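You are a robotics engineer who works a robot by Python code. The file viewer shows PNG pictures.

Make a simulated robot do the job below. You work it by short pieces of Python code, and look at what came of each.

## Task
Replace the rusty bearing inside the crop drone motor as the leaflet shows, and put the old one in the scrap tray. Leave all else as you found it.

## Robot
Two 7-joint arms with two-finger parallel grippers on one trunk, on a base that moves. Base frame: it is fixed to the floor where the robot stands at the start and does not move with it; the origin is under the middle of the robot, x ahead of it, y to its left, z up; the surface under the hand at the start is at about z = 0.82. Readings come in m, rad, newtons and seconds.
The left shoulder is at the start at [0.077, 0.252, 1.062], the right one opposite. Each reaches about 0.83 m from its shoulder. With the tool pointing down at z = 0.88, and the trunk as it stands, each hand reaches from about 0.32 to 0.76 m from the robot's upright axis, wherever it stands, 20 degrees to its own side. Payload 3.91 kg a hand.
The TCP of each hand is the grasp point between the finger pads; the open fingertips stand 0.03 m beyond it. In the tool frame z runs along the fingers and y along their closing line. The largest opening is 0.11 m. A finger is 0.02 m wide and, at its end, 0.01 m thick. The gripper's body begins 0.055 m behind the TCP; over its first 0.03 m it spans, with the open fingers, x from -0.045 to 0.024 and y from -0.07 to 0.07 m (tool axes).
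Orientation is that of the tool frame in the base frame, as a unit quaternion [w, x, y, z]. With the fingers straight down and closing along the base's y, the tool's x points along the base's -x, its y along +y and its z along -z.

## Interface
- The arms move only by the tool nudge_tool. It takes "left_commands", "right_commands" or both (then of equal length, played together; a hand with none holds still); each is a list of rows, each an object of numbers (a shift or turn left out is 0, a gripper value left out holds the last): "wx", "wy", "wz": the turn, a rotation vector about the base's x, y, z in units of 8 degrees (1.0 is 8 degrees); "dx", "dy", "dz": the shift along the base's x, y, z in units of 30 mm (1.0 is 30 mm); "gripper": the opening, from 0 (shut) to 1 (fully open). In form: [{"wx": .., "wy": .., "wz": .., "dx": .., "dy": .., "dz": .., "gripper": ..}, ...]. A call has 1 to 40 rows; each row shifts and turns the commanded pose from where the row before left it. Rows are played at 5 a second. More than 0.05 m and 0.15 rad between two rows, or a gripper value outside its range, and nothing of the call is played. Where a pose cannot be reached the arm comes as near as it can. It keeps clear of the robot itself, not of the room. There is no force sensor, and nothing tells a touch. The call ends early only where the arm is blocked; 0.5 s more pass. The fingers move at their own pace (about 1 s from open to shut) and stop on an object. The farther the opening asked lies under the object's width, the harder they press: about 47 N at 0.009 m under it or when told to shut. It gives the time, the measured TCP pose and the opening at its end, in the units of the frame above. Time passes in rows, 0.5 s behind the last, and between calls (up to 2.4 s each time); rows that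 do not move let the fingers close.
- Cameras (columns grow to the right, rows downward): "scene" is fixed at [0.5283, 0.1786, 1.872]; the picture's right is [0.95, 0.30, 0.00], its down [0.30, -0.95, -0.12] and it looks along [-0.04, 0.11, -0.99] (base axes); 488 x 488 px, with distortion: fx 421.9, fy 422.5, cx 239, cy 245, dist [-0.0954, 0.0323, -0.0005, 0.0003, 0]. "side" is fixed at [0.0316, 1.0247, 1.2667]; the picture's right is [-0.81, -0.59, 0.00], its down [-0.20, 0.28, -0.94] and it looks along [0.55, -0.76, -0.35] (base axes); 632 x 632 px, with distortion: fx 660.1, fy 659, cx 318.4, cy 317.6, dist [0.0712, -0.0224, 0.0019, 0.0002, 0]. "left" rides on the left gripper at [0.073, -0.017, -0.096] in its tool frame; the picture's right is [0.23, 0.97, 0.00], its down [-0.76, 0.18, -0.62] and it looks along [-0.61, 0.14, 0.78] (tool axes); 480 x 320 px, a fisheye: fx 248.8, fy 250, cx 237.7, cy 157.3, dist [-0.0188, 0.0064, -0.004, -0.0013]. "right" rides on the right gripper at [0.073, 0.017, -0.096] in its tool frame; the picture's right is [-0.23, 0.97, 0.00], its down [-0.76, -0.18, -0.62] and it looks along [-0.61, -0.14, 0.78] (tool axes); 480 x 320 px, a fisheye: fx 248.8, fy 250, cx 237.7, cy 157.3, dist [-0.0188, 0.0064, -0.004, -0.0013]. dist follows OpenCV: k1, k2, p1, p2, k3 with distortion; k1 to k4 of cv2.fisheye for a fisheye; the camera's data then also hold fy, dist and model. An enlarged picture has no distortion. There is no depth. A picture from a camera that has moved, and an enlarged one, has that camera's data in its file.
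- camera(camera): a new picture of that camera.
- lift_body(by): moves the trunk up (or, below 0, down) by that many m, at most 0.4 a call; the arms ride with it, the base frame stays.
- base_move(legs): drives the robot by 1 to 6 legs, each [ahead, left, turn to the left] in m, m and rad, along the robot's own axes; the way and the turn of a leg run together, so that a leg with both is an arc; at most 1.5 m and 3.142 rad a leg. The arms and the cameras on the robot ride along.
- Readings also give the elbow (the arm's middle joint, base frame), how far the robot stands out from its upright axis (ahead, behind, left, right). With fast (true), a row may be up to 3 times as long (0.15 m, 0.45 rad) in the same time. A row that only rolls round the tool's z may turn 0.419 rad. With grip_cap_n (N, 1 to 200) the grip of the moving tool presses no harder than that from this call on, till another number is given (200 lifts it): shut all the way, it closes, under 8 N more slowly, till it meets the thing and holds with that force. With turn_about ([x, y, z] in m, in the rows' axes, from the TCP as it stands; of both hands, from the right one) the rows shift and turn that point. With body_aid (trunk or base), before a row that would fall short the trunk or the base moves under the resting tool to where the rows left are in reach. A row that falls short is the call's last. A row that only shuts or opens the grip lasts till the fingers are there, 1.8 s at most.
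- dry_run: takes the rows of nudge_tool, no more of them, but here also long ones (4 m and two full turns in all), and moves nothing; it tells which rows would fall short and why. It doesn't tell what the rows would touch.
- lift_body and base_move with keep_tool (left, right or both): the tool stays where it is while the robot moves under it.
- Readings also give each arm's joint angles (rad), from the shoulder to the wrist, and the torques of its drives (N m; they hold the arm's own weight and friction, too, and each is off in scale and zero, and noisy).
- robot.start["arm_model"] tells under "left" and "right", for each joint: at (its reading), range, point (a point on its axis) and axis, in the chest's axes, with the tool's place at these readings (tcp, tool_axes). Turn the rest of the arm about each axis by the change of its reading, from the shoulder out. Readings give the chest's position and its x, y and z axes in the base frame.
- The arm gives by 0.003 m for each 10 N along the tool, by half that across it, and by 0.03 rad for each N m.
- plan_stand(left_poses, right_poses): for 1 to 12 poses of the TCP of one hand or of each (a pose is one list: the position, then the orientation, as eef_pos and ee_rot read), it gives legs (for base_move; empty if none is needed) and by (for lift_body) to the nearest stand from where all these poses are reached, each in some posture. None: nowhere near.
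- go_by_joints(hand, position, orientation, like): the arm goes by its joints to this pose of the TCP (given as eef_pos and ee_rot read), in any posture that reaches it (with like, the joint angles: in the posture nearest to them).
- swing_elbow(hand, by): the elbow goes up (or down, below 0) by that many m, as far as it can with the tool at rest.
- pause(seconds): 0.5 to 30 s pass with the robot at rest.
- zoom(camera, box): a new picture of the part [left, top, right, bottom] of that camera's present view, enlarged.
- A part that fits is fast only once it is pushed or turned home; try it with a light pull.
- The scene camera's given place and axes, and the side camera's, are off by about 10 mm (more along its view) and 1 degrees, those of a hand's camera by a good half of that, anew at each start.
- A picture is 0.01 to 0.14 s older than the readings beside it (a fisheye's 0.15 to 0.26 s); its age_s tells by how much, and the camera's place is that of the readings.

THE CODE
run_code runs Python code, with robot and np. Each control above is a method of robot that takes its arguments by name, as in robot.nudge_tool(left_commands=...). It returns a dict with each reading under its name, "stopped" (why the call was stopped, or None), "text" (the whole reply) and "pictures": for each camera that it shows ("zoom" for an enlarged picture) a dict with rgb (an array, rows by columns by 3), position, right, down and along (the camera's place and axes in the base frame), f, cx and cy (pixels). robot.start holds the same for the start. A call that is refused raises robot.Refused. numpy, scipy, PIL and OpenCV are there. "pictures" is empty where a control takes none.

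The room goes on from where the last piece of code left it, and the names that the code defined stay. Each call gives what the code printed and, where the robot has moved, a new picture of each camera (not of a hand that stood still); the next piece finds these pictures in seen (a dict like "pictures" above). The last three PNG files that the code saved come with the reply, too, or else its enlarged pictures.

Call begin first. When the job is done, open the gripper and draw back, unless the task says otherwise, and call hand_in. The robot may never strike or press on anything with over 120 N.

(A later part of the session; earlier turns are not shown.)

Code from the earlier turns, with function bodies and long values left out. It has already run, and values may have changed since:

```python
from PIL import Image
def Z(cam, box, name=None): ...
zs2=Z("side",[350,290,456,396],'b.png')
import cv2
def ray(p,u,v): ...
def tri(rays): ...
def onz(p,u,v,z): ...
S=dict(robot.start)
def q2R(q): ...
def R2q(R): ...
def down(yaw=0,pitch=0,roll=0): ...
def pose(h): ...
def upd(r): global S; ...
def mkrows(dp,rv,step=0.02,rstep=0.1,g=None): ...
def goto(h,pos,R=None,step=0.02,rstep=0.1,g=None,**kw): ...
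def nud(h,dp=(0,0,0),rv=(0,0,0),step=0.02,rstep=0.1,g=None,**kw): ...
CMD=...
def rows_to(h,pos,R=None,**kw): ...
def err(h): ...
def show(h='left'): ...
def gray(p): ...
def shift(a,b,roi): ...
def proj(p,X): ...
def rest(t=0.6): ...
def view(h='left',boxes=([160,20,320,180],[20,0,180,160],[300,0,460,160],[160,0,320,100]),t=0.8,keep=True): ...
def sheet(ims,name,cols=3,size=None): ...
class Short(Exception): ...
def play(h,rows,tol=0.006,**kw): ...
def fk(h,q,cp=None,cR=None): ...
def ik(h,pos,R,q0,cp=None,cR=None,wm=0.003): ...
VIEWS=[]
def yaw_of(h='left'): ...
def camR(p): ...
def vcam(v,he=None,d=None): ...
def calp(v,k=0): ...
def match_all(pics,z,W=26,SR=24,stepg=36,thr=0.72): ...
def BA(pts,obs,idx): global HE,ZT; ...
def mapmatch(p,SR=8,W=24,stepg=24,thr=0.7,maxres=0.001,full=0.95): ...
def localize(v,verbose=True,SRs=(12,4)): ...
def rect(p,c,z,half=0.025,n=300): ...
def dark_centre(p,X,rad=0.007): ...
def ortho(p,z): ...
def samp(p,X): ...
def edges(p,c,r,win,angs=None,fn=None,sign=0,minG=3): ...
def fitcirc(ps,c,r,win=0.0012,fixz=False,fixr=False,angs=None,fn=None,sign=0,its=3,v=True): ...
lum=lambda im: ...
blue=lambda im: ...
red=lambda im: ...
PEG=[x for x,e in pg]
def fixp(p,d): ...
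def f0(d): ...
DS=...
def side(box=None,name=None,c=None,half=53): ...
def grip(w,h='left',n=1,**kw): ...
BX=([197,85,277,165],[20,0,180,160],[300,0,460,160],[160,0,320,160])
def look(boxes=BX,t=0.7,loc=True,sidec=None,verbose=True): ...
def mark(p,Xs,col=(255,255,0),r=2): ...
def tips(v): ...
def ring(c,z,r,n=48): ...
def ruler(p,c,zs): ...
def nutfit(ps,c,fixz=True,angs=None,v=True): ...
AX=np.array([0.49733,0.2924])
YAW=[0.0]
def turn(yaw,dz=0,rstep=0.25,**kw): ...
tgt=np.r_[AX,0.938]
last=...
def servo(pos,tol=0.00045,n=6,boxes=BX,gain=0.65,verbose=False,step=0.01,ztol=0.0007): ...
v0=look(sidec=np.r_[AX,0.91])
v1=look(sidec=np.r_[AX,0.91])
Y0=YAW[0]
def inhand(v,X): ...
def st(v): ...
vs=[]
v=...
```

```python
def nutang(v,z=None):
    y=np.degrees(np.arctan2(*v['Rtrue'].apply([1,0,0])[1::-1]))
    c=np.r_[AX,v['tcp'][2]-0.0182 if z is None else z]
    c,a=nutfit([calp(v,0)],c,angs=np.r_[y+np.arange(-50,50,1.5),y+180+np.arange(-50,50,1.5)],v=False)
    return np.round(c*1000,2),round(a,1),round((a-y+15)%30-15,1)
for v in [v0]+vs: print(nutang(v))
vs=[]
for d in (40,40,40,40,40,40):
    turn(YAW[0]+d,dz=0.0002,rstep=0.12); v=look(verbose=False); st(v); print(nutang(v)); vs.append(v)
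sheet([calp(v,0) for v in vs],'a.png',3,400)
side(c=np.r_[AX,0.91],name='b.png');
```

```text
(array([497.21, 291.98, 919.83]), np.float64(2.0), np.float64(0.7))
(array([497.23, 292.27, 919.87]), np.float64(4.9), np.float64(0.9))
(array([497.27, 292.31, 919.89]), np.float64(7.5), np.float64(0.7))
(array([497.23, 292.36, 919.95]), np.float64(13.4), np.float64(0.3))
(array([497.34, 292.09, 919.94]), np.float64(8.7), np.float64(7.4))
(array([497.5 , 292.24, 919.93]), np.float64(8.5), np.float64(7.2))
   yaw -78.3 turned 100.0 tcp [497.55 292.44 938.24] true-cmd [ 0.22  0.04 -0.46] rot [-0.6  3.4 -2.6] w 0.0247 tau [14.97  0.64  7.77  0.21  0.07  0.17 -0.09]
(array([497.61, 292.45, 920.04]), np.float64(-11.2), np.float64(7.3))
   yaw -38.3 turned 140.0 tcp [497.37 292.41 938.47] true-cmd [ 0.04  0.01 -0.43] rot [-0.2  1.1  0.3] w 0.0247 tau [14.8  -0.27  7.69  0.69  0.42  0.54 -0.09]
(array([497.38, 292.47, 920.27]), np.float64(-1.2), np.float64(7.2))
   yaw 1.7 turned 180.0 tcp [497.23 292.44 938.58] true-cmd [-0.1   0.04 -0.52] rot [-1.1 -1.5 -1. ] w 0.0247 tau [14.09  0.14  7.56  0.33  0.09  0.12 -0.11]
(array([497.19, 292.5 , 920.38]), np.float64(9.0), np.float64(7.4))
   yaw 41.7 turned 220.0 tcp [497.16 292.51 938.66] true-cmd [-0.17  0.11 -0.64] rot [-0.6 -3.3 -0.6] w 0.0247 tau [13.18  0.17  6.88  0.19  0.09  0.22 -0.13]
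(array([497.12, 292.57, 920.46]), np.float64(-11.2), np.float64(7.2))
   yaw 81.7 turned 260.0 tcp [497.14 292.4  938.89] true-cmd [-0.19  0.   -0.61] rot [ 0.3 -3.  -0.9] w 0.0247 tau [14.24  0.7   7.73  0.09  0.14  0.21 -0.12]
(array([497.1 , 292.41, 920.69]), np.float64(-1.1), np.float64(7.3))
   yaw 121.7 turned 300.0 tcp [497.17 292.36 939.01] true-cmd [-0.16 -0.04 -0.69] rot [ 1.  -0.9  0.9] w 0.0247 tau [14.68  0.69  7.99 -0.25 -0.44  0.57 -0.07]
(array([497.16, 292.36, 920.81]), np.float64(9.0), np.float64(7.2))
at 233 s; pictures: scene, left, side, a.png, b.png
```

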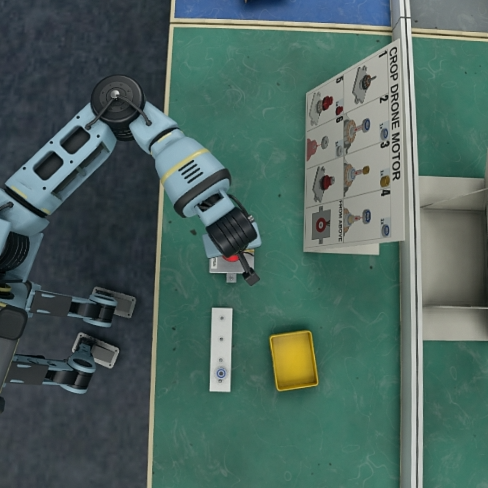

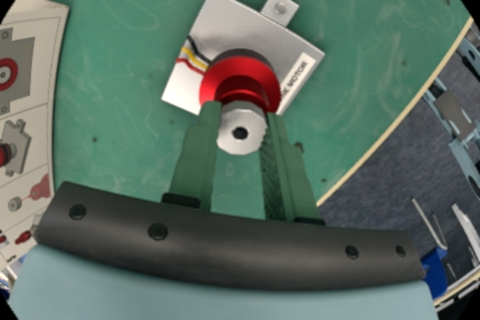

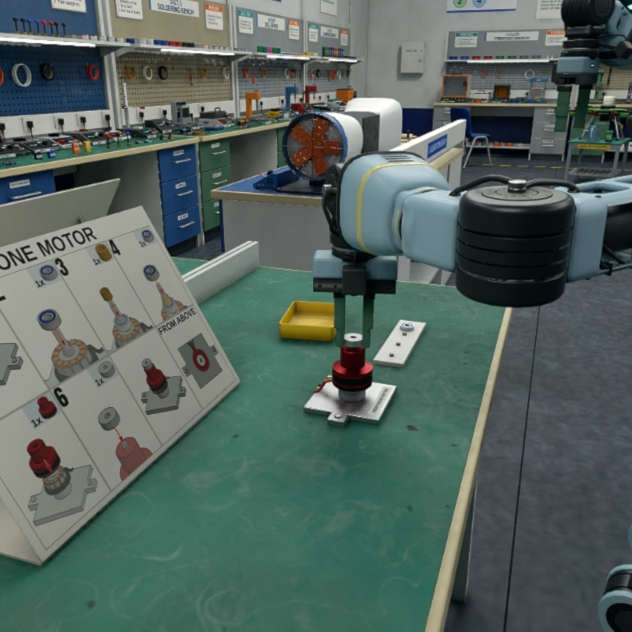

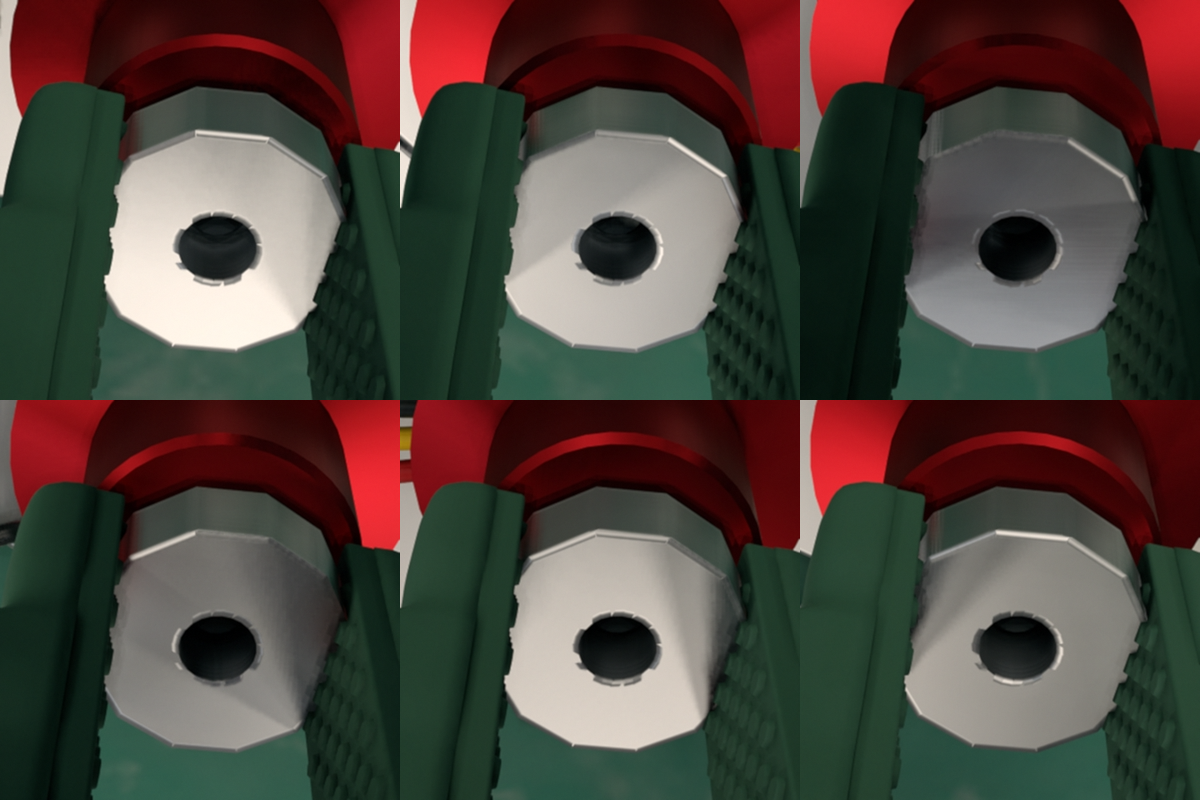

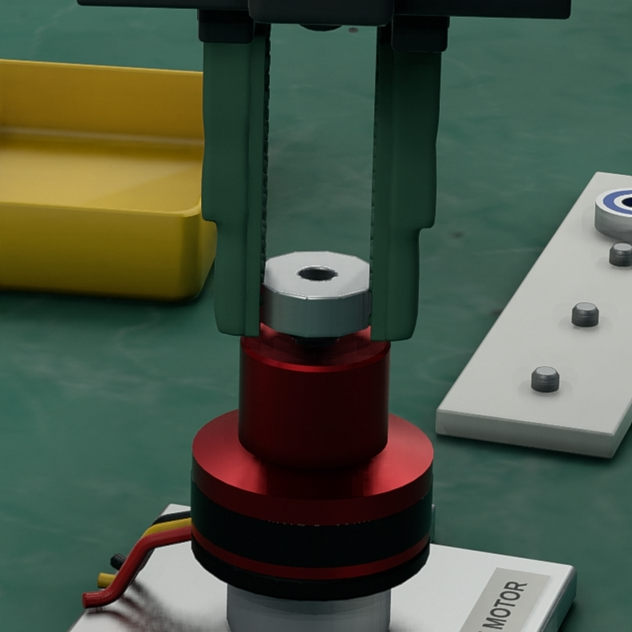

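```python
def pulltest(dz=0.002):
    a=look(verbose=False); nud('left',(0,0,dz)); b=look(verbose=False); rise=b['tcp'][2]-a['tcp'][2]
    print('pull: rise mm',round(rise*1000,2),'z',round(b['tcp'][2]*1000,2))
    return rise>0.4*dz,a,b
def regrip(yaw,z,wopen=0.04):
    grip(wopen); rest(0.5)
    turn(yaw,rstep=0.4)
    v=servo(np.r_[AX,z],tol=0.0006)
    grip(0.0,grip_cap_n=45); v=look(verbose=False); st(v); print(nutang(v)); return v
def stroke(total=300,n=4,pitch=0.00125,sign=1):
    for i in range(n):
        turn(YAW[0]+sign*total/n,dz=sign*pitch*total/n/360,rstep=0.15); v=look(verbose=False); st(v)
    return v
free,a,b=pulltest()
if not free:
    nud('left',(0,0,-0.002))
    v=regrip(YAW[0]-300,0.939)
    nud('left',(0,0,0.0008))
    v=stroke(); print(nutang(v))
    free,a,b=pulltest()
sheet([calp(b,0),side(c=np.r_[AX,0.91])],'a.png',2)
```

```text
pull: rise mm 0.02 z 939.0
servo 1 err [ 0.33 -0.45  0.66] rot [-0.1 -0.8 -3.1]
   yaw -178.3 turned 0.0 tcp [497.62 292.3  939.61] true-cmd [ 0.29 -0.1   0.61] rot [ 0.6 -0.9 -3. ] w 0.026 tau [15.82  0.46  8.57  0.29  0.18  0.27 -0.13]
(array([497.43, 292.15, 921.41]), np.float64(9.4), np.float64(7.9))
   yaw -103.3 turned 75.0 tcp [497.51 292.68 939.77] true-cmd [ 0.18  0.28 -0.29] rot [ 2.5 -0.1  2.2] w 0.026 tau [15.07 -0.3   8.14  1.26  0.94  0.24 -0.06]
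   yaw -28.3 turned 150.0 tcp [497.21 292.45 940.14] true-cmd [-0.12  0.05 -0.18] rot [5.6 2.6 1.9] w 0.026 tau [16.3  -0.35  8.89  0.06  0.    0.87 -0.07]
   yaw 46.7 turned 225.0 tcp [497.18 292.26 940.34] true-cmd [-0.15 -0.14 -0.24] rot [ 1.1  5.  -2.7] w 0.026 tau [17.26  0.82  9.12 -0.37 -0.71  0.56 -0.08]
   yaw 121.7 turned 300.0 tcp [497.47 292.17 940.64] true-cmd [ 0.14 -0.23 -0.2 ] rot [-1.2  4.  -0.3] w 0.026 tau [17.07  0.7   9.1  -0.4  -0.75  0.55 -0.08]
(array([497.46, 292.08, 922.44]), np.float64(9.9), np.float64(8.3))
pull: rise mm -0.01 z 940.63
at 257 s; pictures: scene, side, a.png
```

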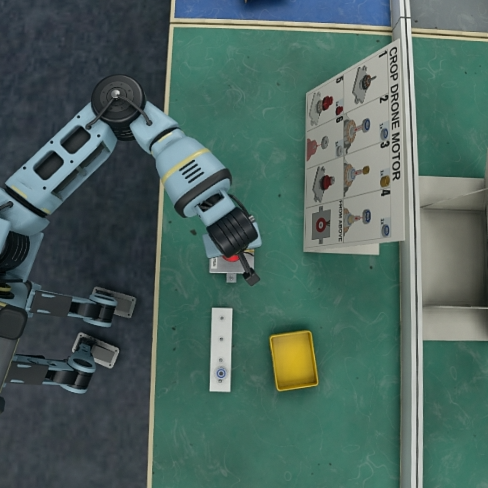

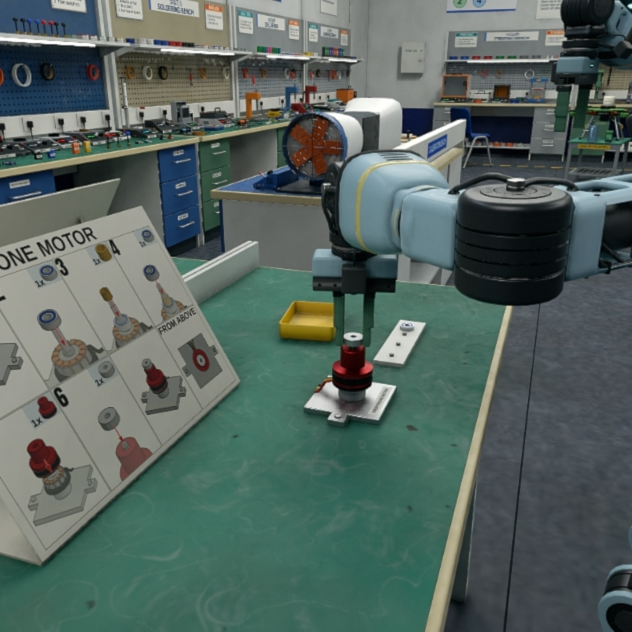

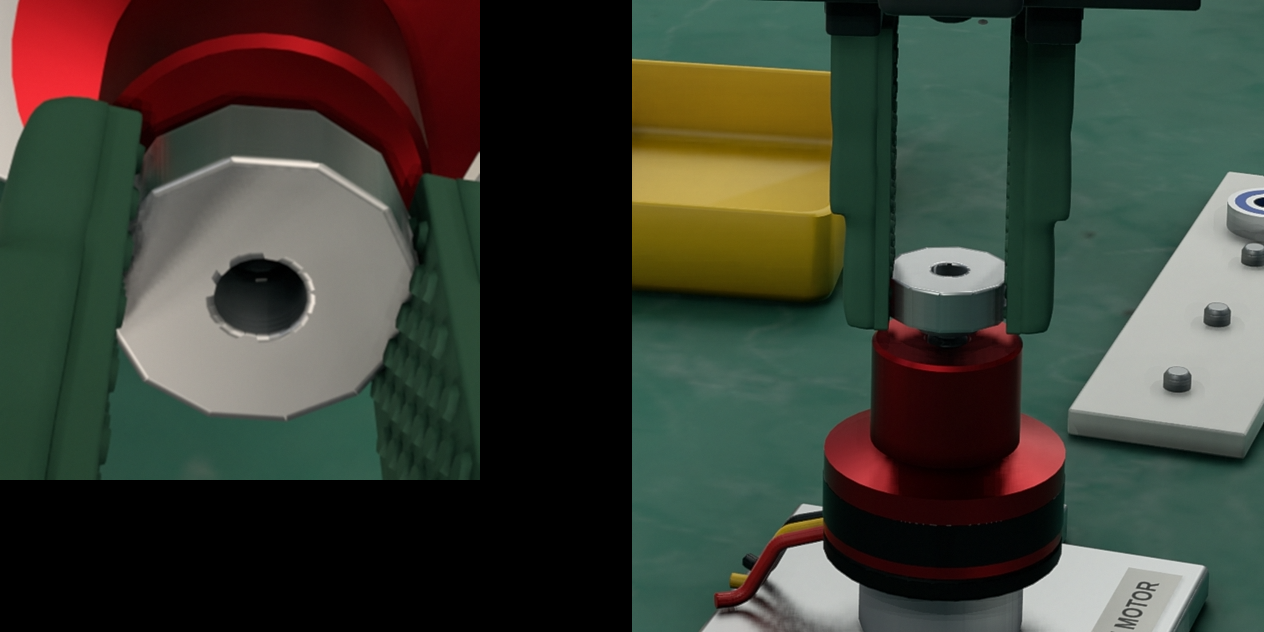

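```python
NZ=0.9218; TOT=577
for k in range(3):
    nud('left',(0,0,-0.002))
    v=regrip(YAW[0]-300,NZ+0.018); z0=v['tcp'][2]; GRIPV=v
    nud('left',(0,0,v['tcp'][2]-CMD['left'][0][2]+0.0008))
    v=stroke(n=5); TOT+=300
    free,a,b=pulltest()
    print('stroke',k,'rise',(a['tcp'][2]-z0)*1000,'TOT',TOT)
    if free: break
    NZ+=a['tcp'][2]-z0
sheet([calp(b,0),side(c=np.r_[AX,0.91])],'a.png',2)
```

```text
servo 1 err [-0.25  0.51 -0.34] rot [ 1.   1.2 -6.9]
   yaw -178.3 turned 0.0 tcp [497.88 292.32 939.33] true-cmd [ 0.55 -0.08 -0.47] rot [-0.3  0.9 -7.2] w 0.0261 tau [15.74  1.74  8.14 -0.23 -0.57 -0.38 -0.12]
(array([496.7 , 291.86, 921.13]), np.float64(11.0), np.float64(9.8))
   yaw -118.3 turned 60.0 tcp [497.65 292.8  939.58] true-cmd [ 0.32  0.4  -0.76] rot [-0.8  0.1  1.2] w 0.0261 tau [15.86  1.91  8.25 -0.43 -0.56 -0.36 -0.07]
   yaw -58.3 turned 120.0 tcp [497.22 292.89 939.81] true-cmd [-0.11  0.49 -0.74] rot [-0.9 -0.5 -0.1] w 0.0261 tau [15.93  2.09  8.24 -0.22 -0.71 -0.33 -0.06]
   yaw 1.7 turned 180.0 tcp [496.74 292.32 940.03] true-cmd [-0.59 -0.08 -0.73] rot [ 3.7 -0.8 -3.3] w 0.0261 tau [14.59  0.95  7.65  0.19  0.05  0.06 -0.1 ]
   yaw 61.7 turned 240.0 tcp [497.08 291.84 940.27] true-cmd [-0.25 -0.56 -0.7 ] rot [ 2.5  3.6 -1.8] w 0.0261 tau [13.86  2.36  7.53  0.05 -0.4  -0.14 -0.16]
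   yaw 121.7 turned 300.0 tcp [497.38 292.03 940.39] true-cmd [ 0.05 -0.37 -0.78] rot [-4.1 -0.8 -1.4] w 0.0261 tau [14.37  1.82  7.6  -0.27 -0.45 -0.38 -0.1 ]
pull: rise mm -0.02 z 940.4
stroke 0 rise 1.0919539418394741 TOT 877
servo 1 err [ 0.01  0.45 -0.59] rot [-1.9 -0.1 -6. ]
   yaw -178.3 turned 0.0 tcp [497.36 292.39 940.22] true-cmd [ 0.03 -0.01 -0.67] rot [-2.5  0.1 -6.1] w 0.0246 tau [16.01  1.84  8.8  -0.47 -0.5  -0.14 -0.12]
(array([496.52, 291.99, 922.02]), np.float64(9.5), np.float64(8.2))
   yaw -118.3 turned 60.0 tcp [497.33 292.33 940.43] true-cmd [ 0.   -0.07 -0.8 ] rot [-1.4 -2.1 -1.5] w 0.0246 tau [15.75  2.01  8.21 -0.34 -0.53 -0.41 -0.11]
   yaw -58.3 turned 120.0 tcp [497.47 292.5  940.65] true-cmd [ 0.14  0.1  -0.79] rot [-2.7  0.7 -1.7] w 0.0246 tau [15.93  2.4   8.38 -0.51 -0.65 -0.38 -0.11]
   yaw 1.7 turned 180.0 tcp [497.33 292.47 940.85] true-cmd [ 0.    0.07 -0.8 ] rot [-1.5  2.5  0.1] w 0.0246 tau [17.8   1.86  9.55 -0.55 -0.86  0.22 -0.11]
   yaw 61.7 turned 240.0 tcp [497.34 292.42 941.09] true-cmd [ 0.01  0.02 -0.77] rot [-1.2  3.5 -5.5] w 0.0246 tau [17.01  1.63  9.22 -0.49 -0.84  0.35 -0.1 ]
   yaw 121.7 turned 300.0 tcp [497.17 292.46 941.26] true-cmd [-0.16  0.06 -0.8 ] rot [-3.4 -0.1 -7.7] w 0.0246 tau [16.03  1.66  8.17  0.33 -0.06 -0.04 -0.17]
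pull: rise mm -0.01 z 941.25
stroke 1 rise 1.028144469935266 TOT 1177
servo 1 err [-0.2   0.23 -0.64] rot [-1.5 -0.1 -7.9]
   yaw -178.3 turned 0.0 tcp [497.11 292.3  941.25] true-cmd [-0.22 -0.1  -0.67] rot [-1.2 -0.4 -8.2] w 0.0259 tau [16.05  1.46  8.22  0.05 -0.09  0.08 -0.09]
(array([496.57, 291.82, 923.05]), np.float64(10.3), np.float64(9.1))
   yaw -118.3 turned 60.0 tcp [497.28 292.05 941.49] true-cmd [-0.05 -0.35 -0.77] rot [ 1.7 -1.7 -0.2] w 0.0259 tau [15.86 -0.12  8.66  0.96  0.42  0.48 -0.12]
   yaw -58.3 turned 120.0 tcp [497.48 292.14 941.68] true-cmd [ 0.15 -0.26 -0.79] rot [ 4.3 -2.3 -5.2] w 0.0259 tau [14.27  0.62  7.65  0.64  0.34  0.16 -0.08]
   yaw 1.7 turned 180.0 tcp [497.48 292.3  941.86] true-cmd [ 0.15 -0.1  -0.81] rot [ 5.4 -1.3 -1.8] w 0.0259 tau [14.31  0.72  7.47  0.88  0.52 -0.22 -0.08]
   yaw 61.7 turned 240.0 tcp [497.39 292.23 942.08] true-cmd [ 0.06 -0.17 -0.81] rot [ 4.  -1.9  0.6] w 0.0259 tau [13.68  1.21  7.08  0.09  0.    0.17 -0.15]
   yaw 121.7 turned 300.0 tcp [496.67 292.29 942.08] true-cmd [-0.66 -0.11 -1.01] rot [-1.5 -3.6 -3.4] w 0.0259 tau [14.25  1.02  7.41  0.37  0.14  0.09 -0.11]
pull: rise mm 0.92 z 943.01
stroke 2 rise 0.8419300284541187 TOT 1477
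at 325 s; pictures: scene, side, a.png
```

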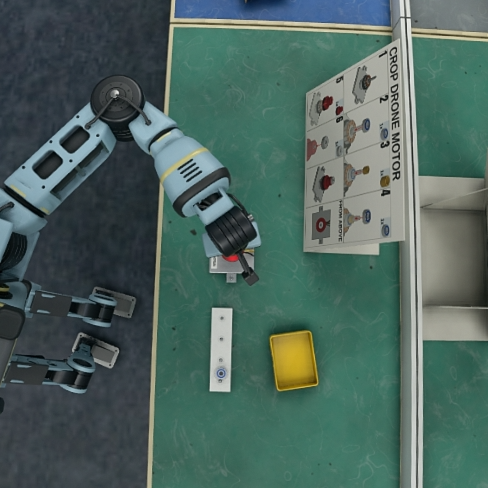

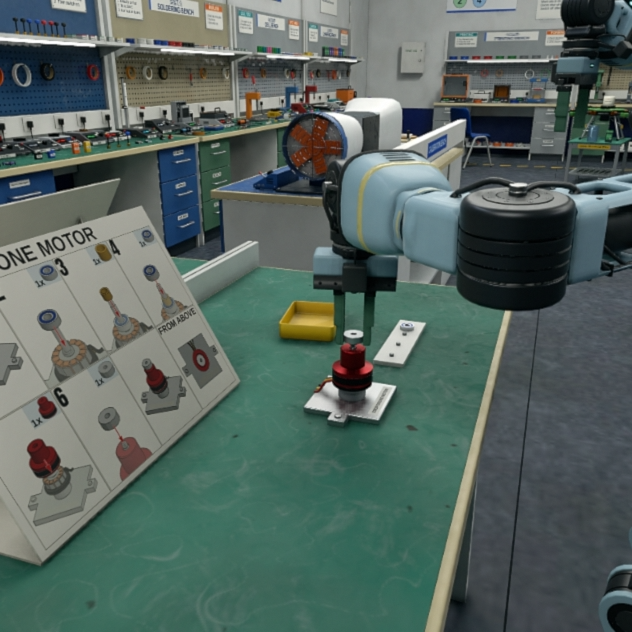

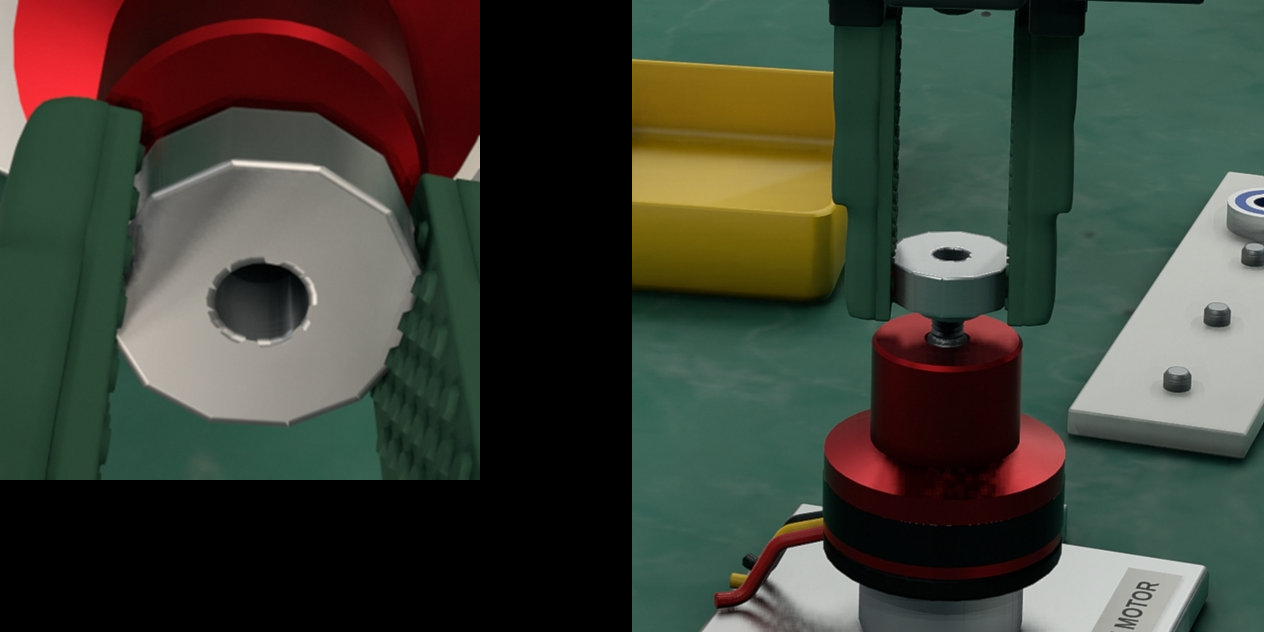

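```python
print(S['text'][:600])
for d in (0.002,0.004):
    nud('left',(0,0,d),step=0.002); v=look(verbose=False); st(v)
nud('left',(0,0,0.025),step=0.005); v=look(verbose=False); st(v)
s=side(c=np.r_[AX,0.92])
Image.fromarray(ruler(s,AX,np.arange(0.90,0.96,0.005))).save('a.png')
sheet([calp(v,0),calp(v,3)],'b.png',2)
```

```text
time: 325.4
left_eef_pos: [0.4969, 0.2918, 0.9437]
left_ee_rot: [0.001, 0.872, -0.49, 0.002]
left_width: 0.0259
left_joint angles: [1.819, 1.267, -1.36, 1.899, 1.517, -1.6, 2.744]
left_joint torques: [15.78, 1.68, 8.51, 0.47, 0.01, 0.12, -0.14]
left_elbow: [0.2318, 0.4495, 1.125]
right_eef_pos: [0.4381, -0.3924, 1.1909]
right_ee_rot: [0.0, 0.003, 1.0, 0.0]
right_width: 0.11
right_joint angles: [2.48, 0.972, -1.375, 1.932, 2.047, -1.993, 1.087]
right_joint torques: [8.08, -2.42, 8.19, -1.55, -0.34, -0.11, -0.02]
right_elbow: [0.2853, -0.6238, 1.2432]
trunk travel left (down, up): [-0.408, 0.107
   yaw 121.7 turned 300.0 tcp [496.77 292.3  945.17] true-cmd [-0.56 -0.1  -1.92] rot [-1.7 -3.7 -9.1] w 0.0259 tau [15.59  1.09  8.48  0.42 -0.05  0.09 -0.12]
   yaw 121.7 turned 300.0 tcp [496.72 292.29 948.48] true-cmd [-0.61 -0.11 -2.61] rot [-1.8 -3.6 -9.1] w 0.0259 tau [15.61  1.51  8.47  0.21 -0.03  0.1  -0.12]
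   yaw 121.7 turned 300.0 tcp [496.29 291.01 975.15] true-cmd [-1.04 -1.39 -0.94] rot [-1.5 -3.8 -9.3] w 0.0259 tau [15.93  0.73  8.52  0.02 -0.03  0.1  -0.1 ]
at 330 s; pictures: scene, left, side, a.png, b.png
```

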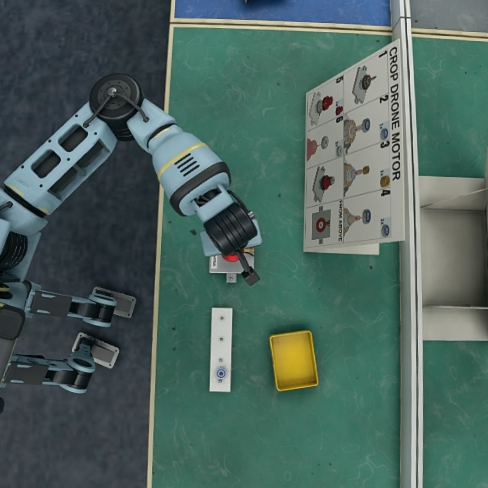

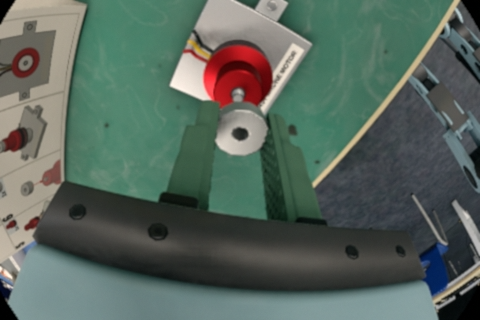

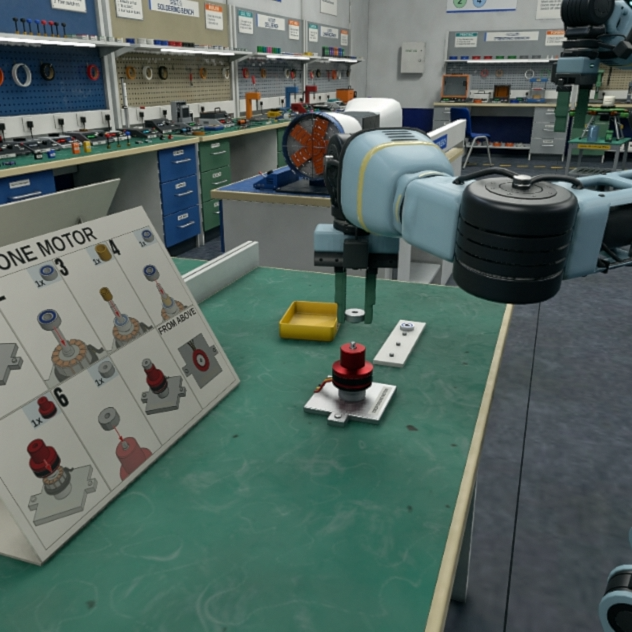

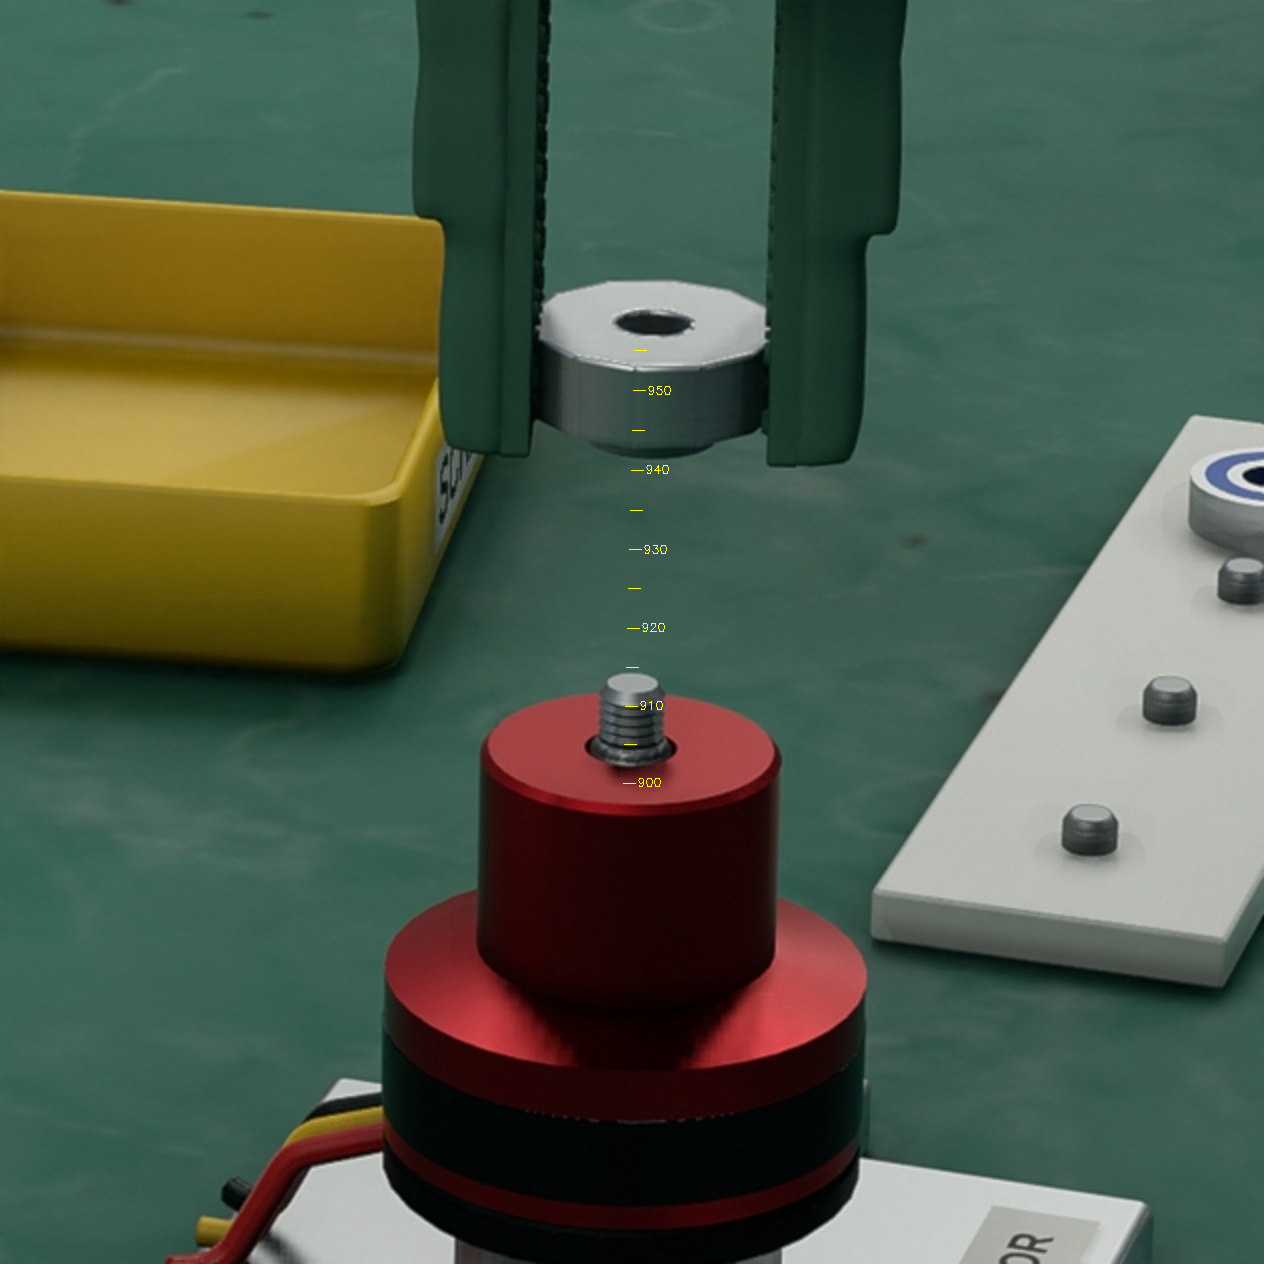

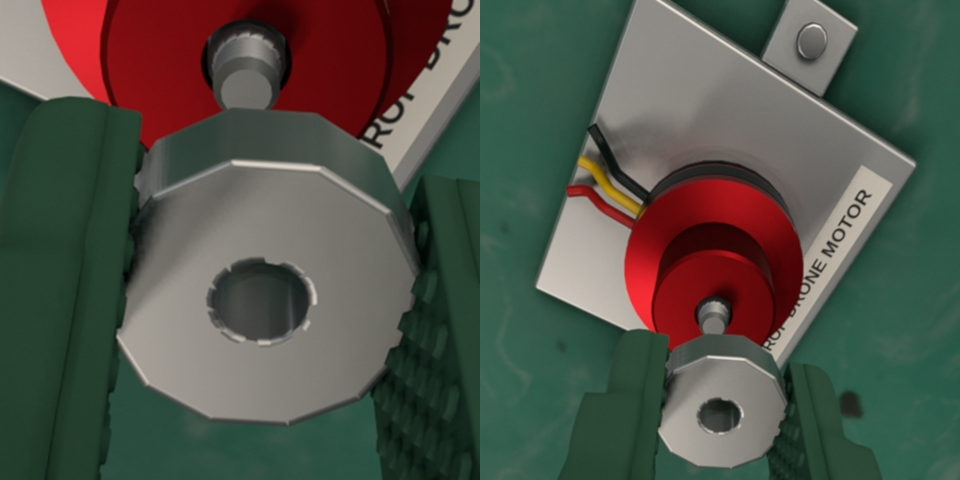

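```python
NUTV=v
def bestp(v,X):
    c=[]
    for k in range(len(v['pics'])):
        p=calp(v,k); uv=proj(p,X)
        if (uv>25).all() and (uv<455).all(): c.append((np.linalg.norm(uv-240),k))
    return calp(v,min(c)[1]) if c else None
ims=[]
for j in range(3):
    for i in (11,12,13,14,15):
        p=bestp(VIEWS[i],PEG[j])
        im=rect(p,PEG[j],0.831,half=0.008,n=240) if p is not None else np.zeros((240,240,3),np.uint8)
        im=im.copy(); cv2.drawMarker(im,(120,120),(255,0,0),cv2.MARKER_CROSS,10); ims.append(im)
sheet(ims,'a.png',5)
print(tri([ray(calp(VIEWS[12],0),750*1.2-480,143*1.2),ray(fixp(zs2,DS),316,441)]))
```

```text
(array([0.4941, 0.1446, 0.8261]), [0.000508939190021085, 0.0005089391900210131])
at 330 s; pictures: a.png
```

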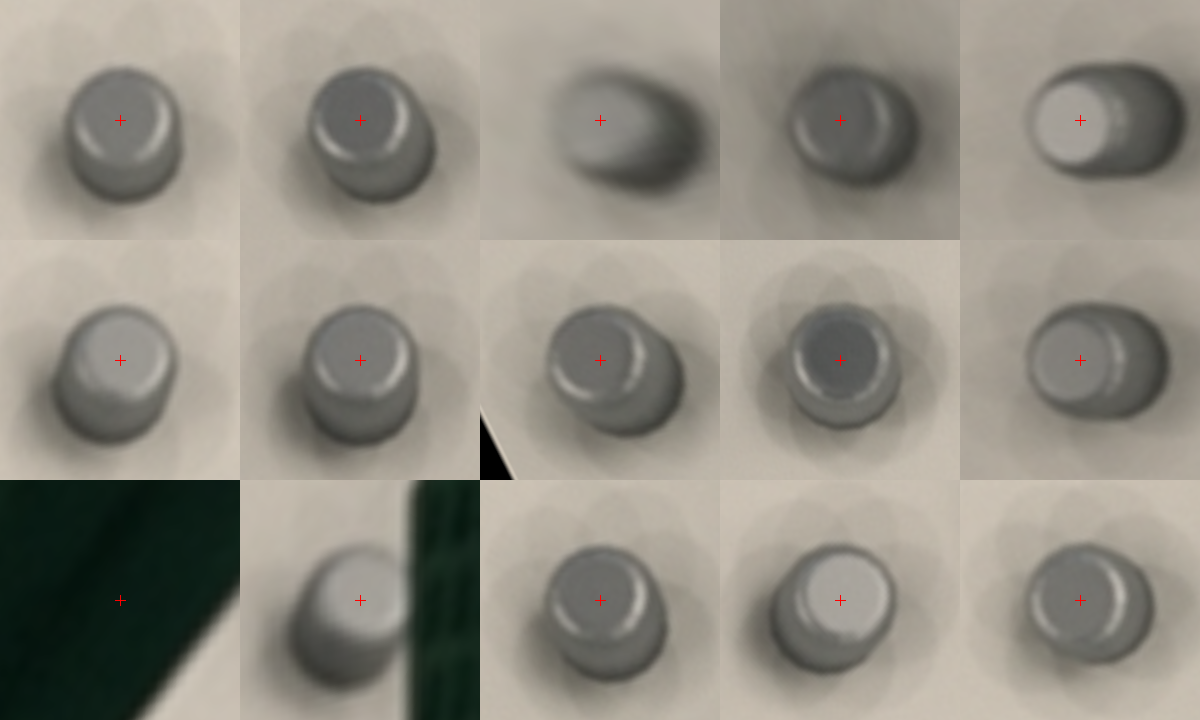

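```python
picks={0:{11:(122,112),12:(118,112),14:(114,120),15:(110,123)},1:{11:(123,112),12:(119,113),13:(114,115),14:(119,116),15:(111,121)},2:{12:(123,112),13:(118,111),14:(127,115),15:(116,119)}}
PG=[]
for j in range(3):
    rs=[]
    for i,(c,r) in picks[j].items():
        Xp=np.r_[PEG[j][0]+0.008-r*0.016/239,PEG[j][1]+0.008-c*0.016/239,0.831]; o=calp(VIEWS[i])['position']; d=Xp-o; rs.append((o,d/np.linalg.norm(d)))
    rs.append(ray(fixp(zs2,DS),*[(248,379),(288,314),(325,255)][j]))
    X,e=tri(rs); PG.append(X); print(X,np.round(np.array(e)*1000,2))
# rack top height from peg base in view 15
o=calp(VIEWS[15])['position']; Xp=np.r_[PEG[0][0]+0.008-121*0.016/239,PEG[0][1]+0.008-167*0.016/239,0.831]; d=Xp-o
t=((PG[0][:2]-o[:2])@d[:2])/(d[:2]@d[:2]); print('rack top',o+d*t)
def held(v,dz,r,fn=lum,sign=1,win=0.0012,c0=(0,0),**kw):
    c=v['tcp']+v['Rtrue'].apply([c0[0],c0[1],dz])
    c,r=fitcirc([calp(v,0)],c,r,win=win,fixz=True,fn=fn,sign=sign,v=False,**kw)
    return inhand(v,c),r
print('nut in hand',held(NUTV,0.01735,0.0043),held(GRIPV,0.01735,0.0043),inhand(GRIPV,np.r_[AX,0.9239]))
RY=16.6   # yaw at which the fingers close along the rack; RY+-90 closes across it
goto('left',np.r_[AX,0.985]); turn(RY-90,rstep=0.25)
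goto('left',np.r_[PG[0][:2],0.985]); goto('left',np.r_[PG[0][:2],0.89])
v=look(sidec=PG[0]+[0,0,0.01]); print('nut in hand',held(v,0.01735,0.0043))
sheet([calp(v,0),v['side']],'a.png',2)
```

```text
[0.5256 0.1287 0.8314] [0.37 0.3  0.19 0.28 0.4 ]
[0.5399 0.0806 0.8315] [0.26 0.09 0.07 0.08 0.28 0.29]
[0.5544 0.0325 0.8313] [0.14 0.26 0.35 0.29 0.34]
rack top [0.5254 0.1287 0.8268]
nut in hand (array([ 0.0001, -0.0001,  0.0174]), np.float64(0.0046683787034830036)) (array([-0.0001,  0.0001,  0.0174]), np.float64(0.00435679067051929)) [ 0.0002 -0.0001  0.0174]
loc n 197 med 0.13 tcp [0.5236 0.1269 0.8885] true-cmd [-1.97 -1.76 -1.54] [-2.5 -0.5 -5.5]
nut in hand (array([-0.0003,  0.0001,  0.0174]), np.float64(0.004936763267492678))
at 338 s; pictures: scene, left, side, a.png
```

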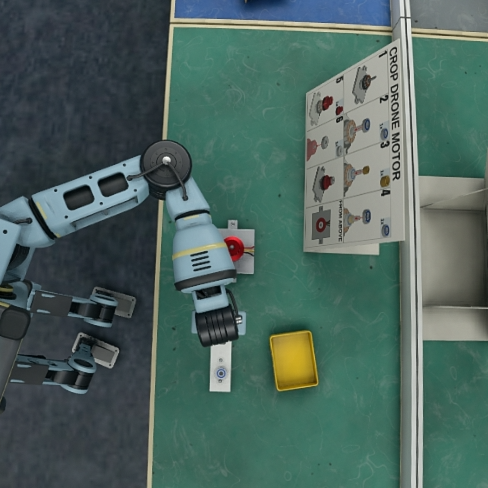

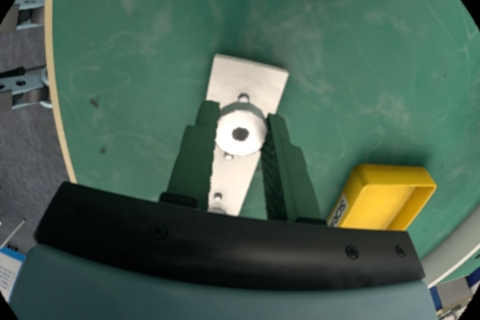

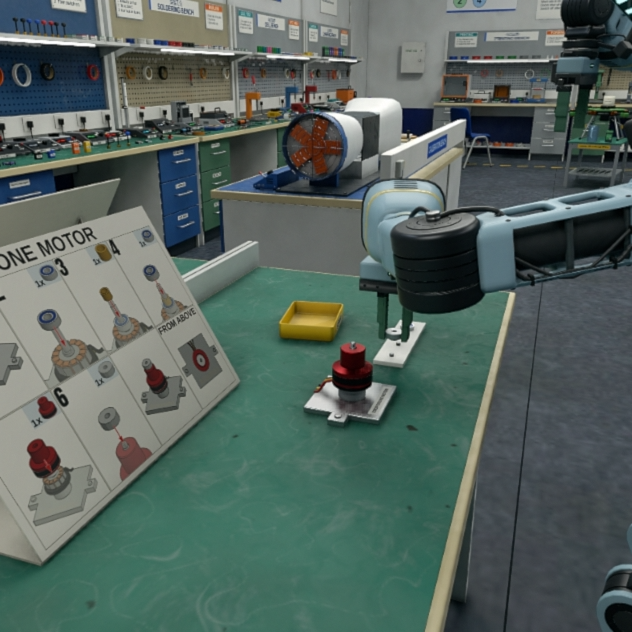

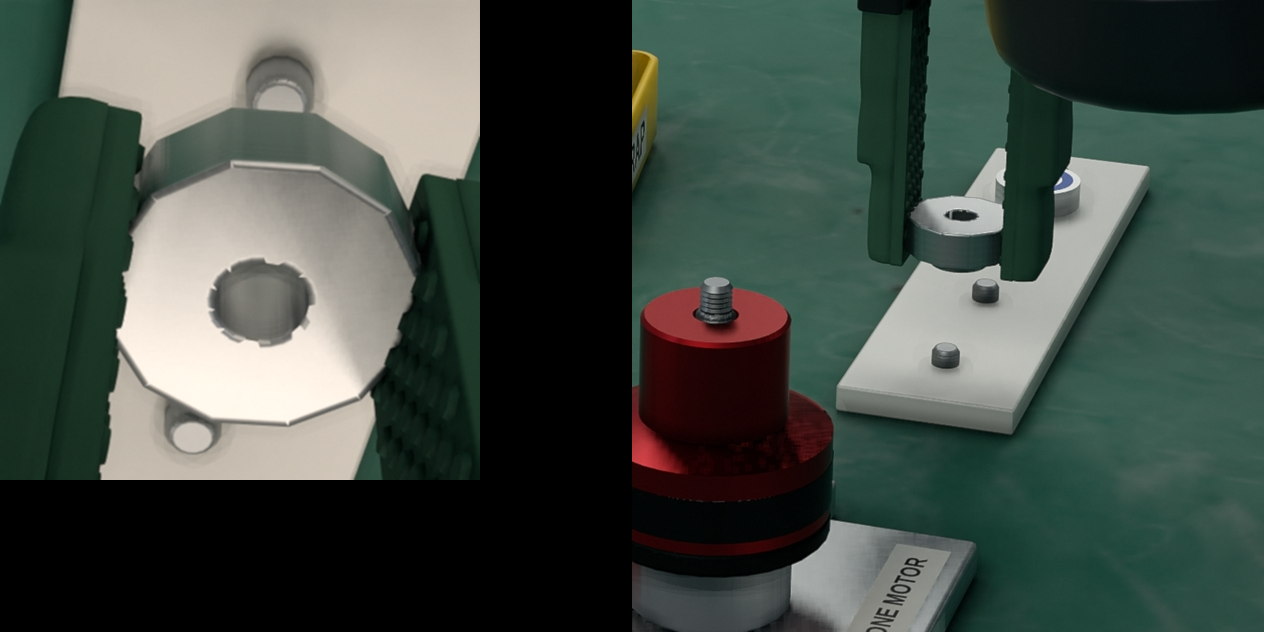

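```python
def st(v):
    print('  tcp',np.round(v['tcp']*1000,2),'true-cmd',np.round((v['tcp']-v['p'])*1000,2),'rot',np.round((v['Rtrue']*v['R'].inv()).as_rotvec()*1000,1),'w',v['w'],'tau',np.array(S['left_joint torques']))
def anchor(v): CMD['left'][0]=CMD['left'][0]+(v['tcp']-v['p'])
anchor(v)
v=servo(np.r_[PG[0][:2],0.8665]); st(v)
for d in (0.003,0.003,0.0015):
    nud('left',(0,0,-d),step=0.0015); v=look(verbose=False); st(v)
    if v['tcp'][2]-v['p'][2]>0.0018: break
s=side(c=PG[0]+[0,0,0.01]); sheet([calp(v,0),s],'a.png',2)
```

```text
servo 3 err [0.38 0.02 0.33] rot [-2.8 -1.4 -5.5]
  tcp [525.99 128.71 866.83] true-cmd [0.38 0.02 0.33] rot [-2.8 -1.4 -5.5] w 0.0259 tau [20.5   1.02  8.48  1.16 -0.07  0.04 -0.15]
  tcp [525.61 128.51 864.34] true-cmd [-0.   -0.18  0.84] rot [-2.6 -0.9 -5.4] w 0.0259 tau [20.59  0.79  8.28  1.32 -0.04  0.05 -0.12]
  tcp [524.92 128.18 861.69] true-cmd [-0.69 -0.51  1.19] rot [-2.1 -0.8 -5.5] w 0.0261 tau [20.49  0.47  8.67  1.22 -0.03  0.05 -0.13]
  tcp [525.13 128.15 860.6 ] true-cmd [-0.48 -0.54  1.6 ] rot [-2.5 -0.7 -5.6] w 0.0261 tau [20.39  1.12  8.5   1.33 -0.05  0.06 -0.13]
at 347 s; pictures: scene, left, side, a.png
```

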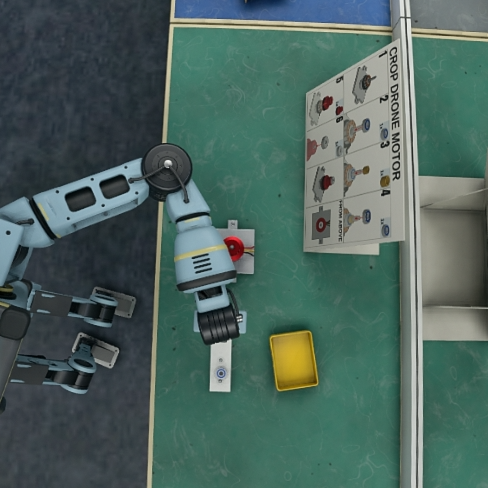

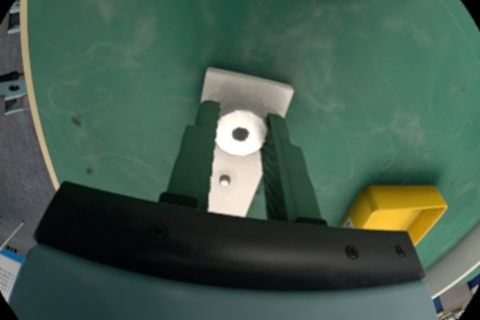

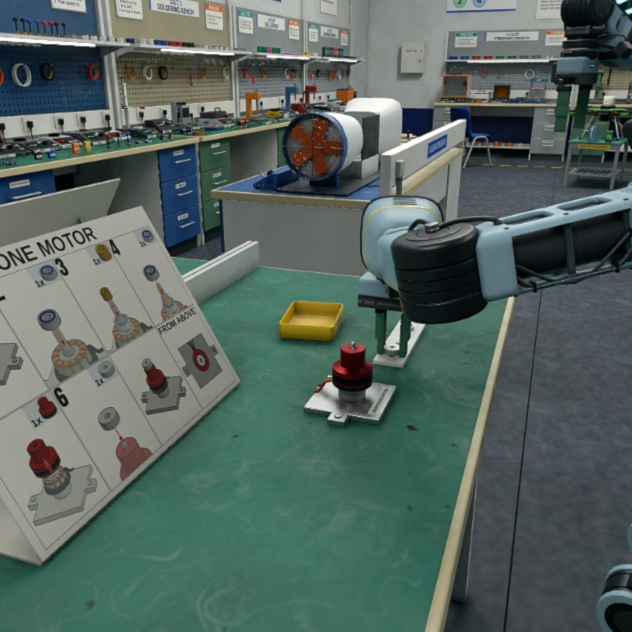

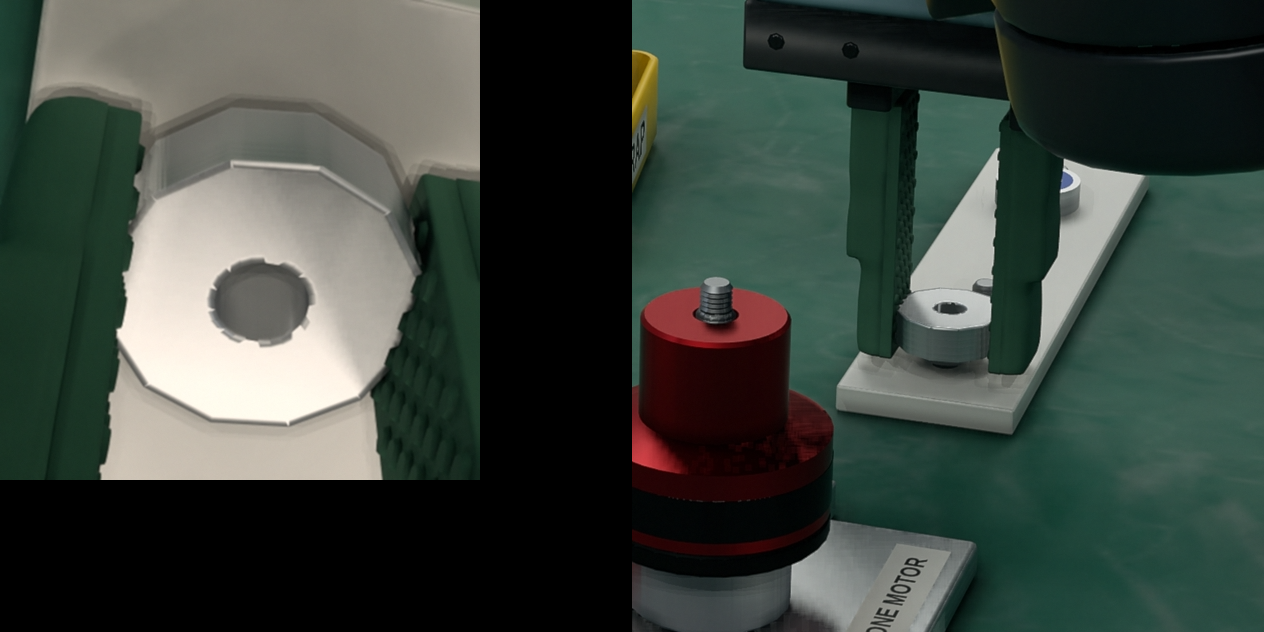

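```python
def tau(n=3):
    T=[]
    for i in range(n):
        rest(0.5); T.append(S['left_joint torques'])
    return np.mean(T,0)
def wrench(dt):
    J=fk('left',S['left_joint angles'])[2]
    W=1/np.array([0.4,0.4,0.25,0.2,0.04,0.04,0.04])
    A=(J.T*W[:,None]); reg=np.diag([0.02]*3+[3]*3)
    x=np.linalg.lstsq(np.vstack([A,reg]),np.r_[-dt*W,np.zeros(6)],rcond=None)[0]
    return x   # force of the room on the tool
def descend(zmin,stepz=0.001,fmax=4.0,t0=None,boxes=BX):
    t0=tau() if t0 is None else t0; last=None
    while True:
        nud('left',(0,0,-stepz),step=0.002); v=look(boxes,verbose=False,t=0.5); F=wrench((np.array(S['left_joint torques'])+tau(1))/2-t0)
        print('  tcp',np.round(v['tcp']*1000,2),'true-cmd',np.round((v['tcp']-v['p'])*1000,2),'F',np.round(F[:3],1),'M',np.round(F[3:],2),'w',v['w'])
        if F[2]>fmax or v['p'][2]<zmin: return v
v=descend(0.853)
s=side(c=PG[0]+[0,0,0.01]); sheet([calp(v,0),s],'a.png',2)
```

```text
tcp [526.04 128.42 859.5 ] true-cmd [ 0.43 -0.26  1.5 ] F [-0.3 -0.1  0.2] M [-0.03  0.06  0.01] w 0.0261
  tcp [526.01 128.43 858.48] true-cmd [ 0.4  -0.26  1.48] F [0.2 0.1 0. ] M [-0.06  0.09 -0.  ] w 0.0261
  tcp [525.82 128.64 857.82] true-cmd [ 0.21 -0.05  1.82] F [ 1.1 -2.   2.2] M [-0.01  0.2   0.01] w 0.0261
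  tcp [525.67 128.72 857.81] true-cmd [0.07 0.04 2.81] F [ 0.5 -0.6  5.5] M [-0.05  0.16 -0.02] w 0.0261
at 355 s; pictures: scene, side, a.png
```

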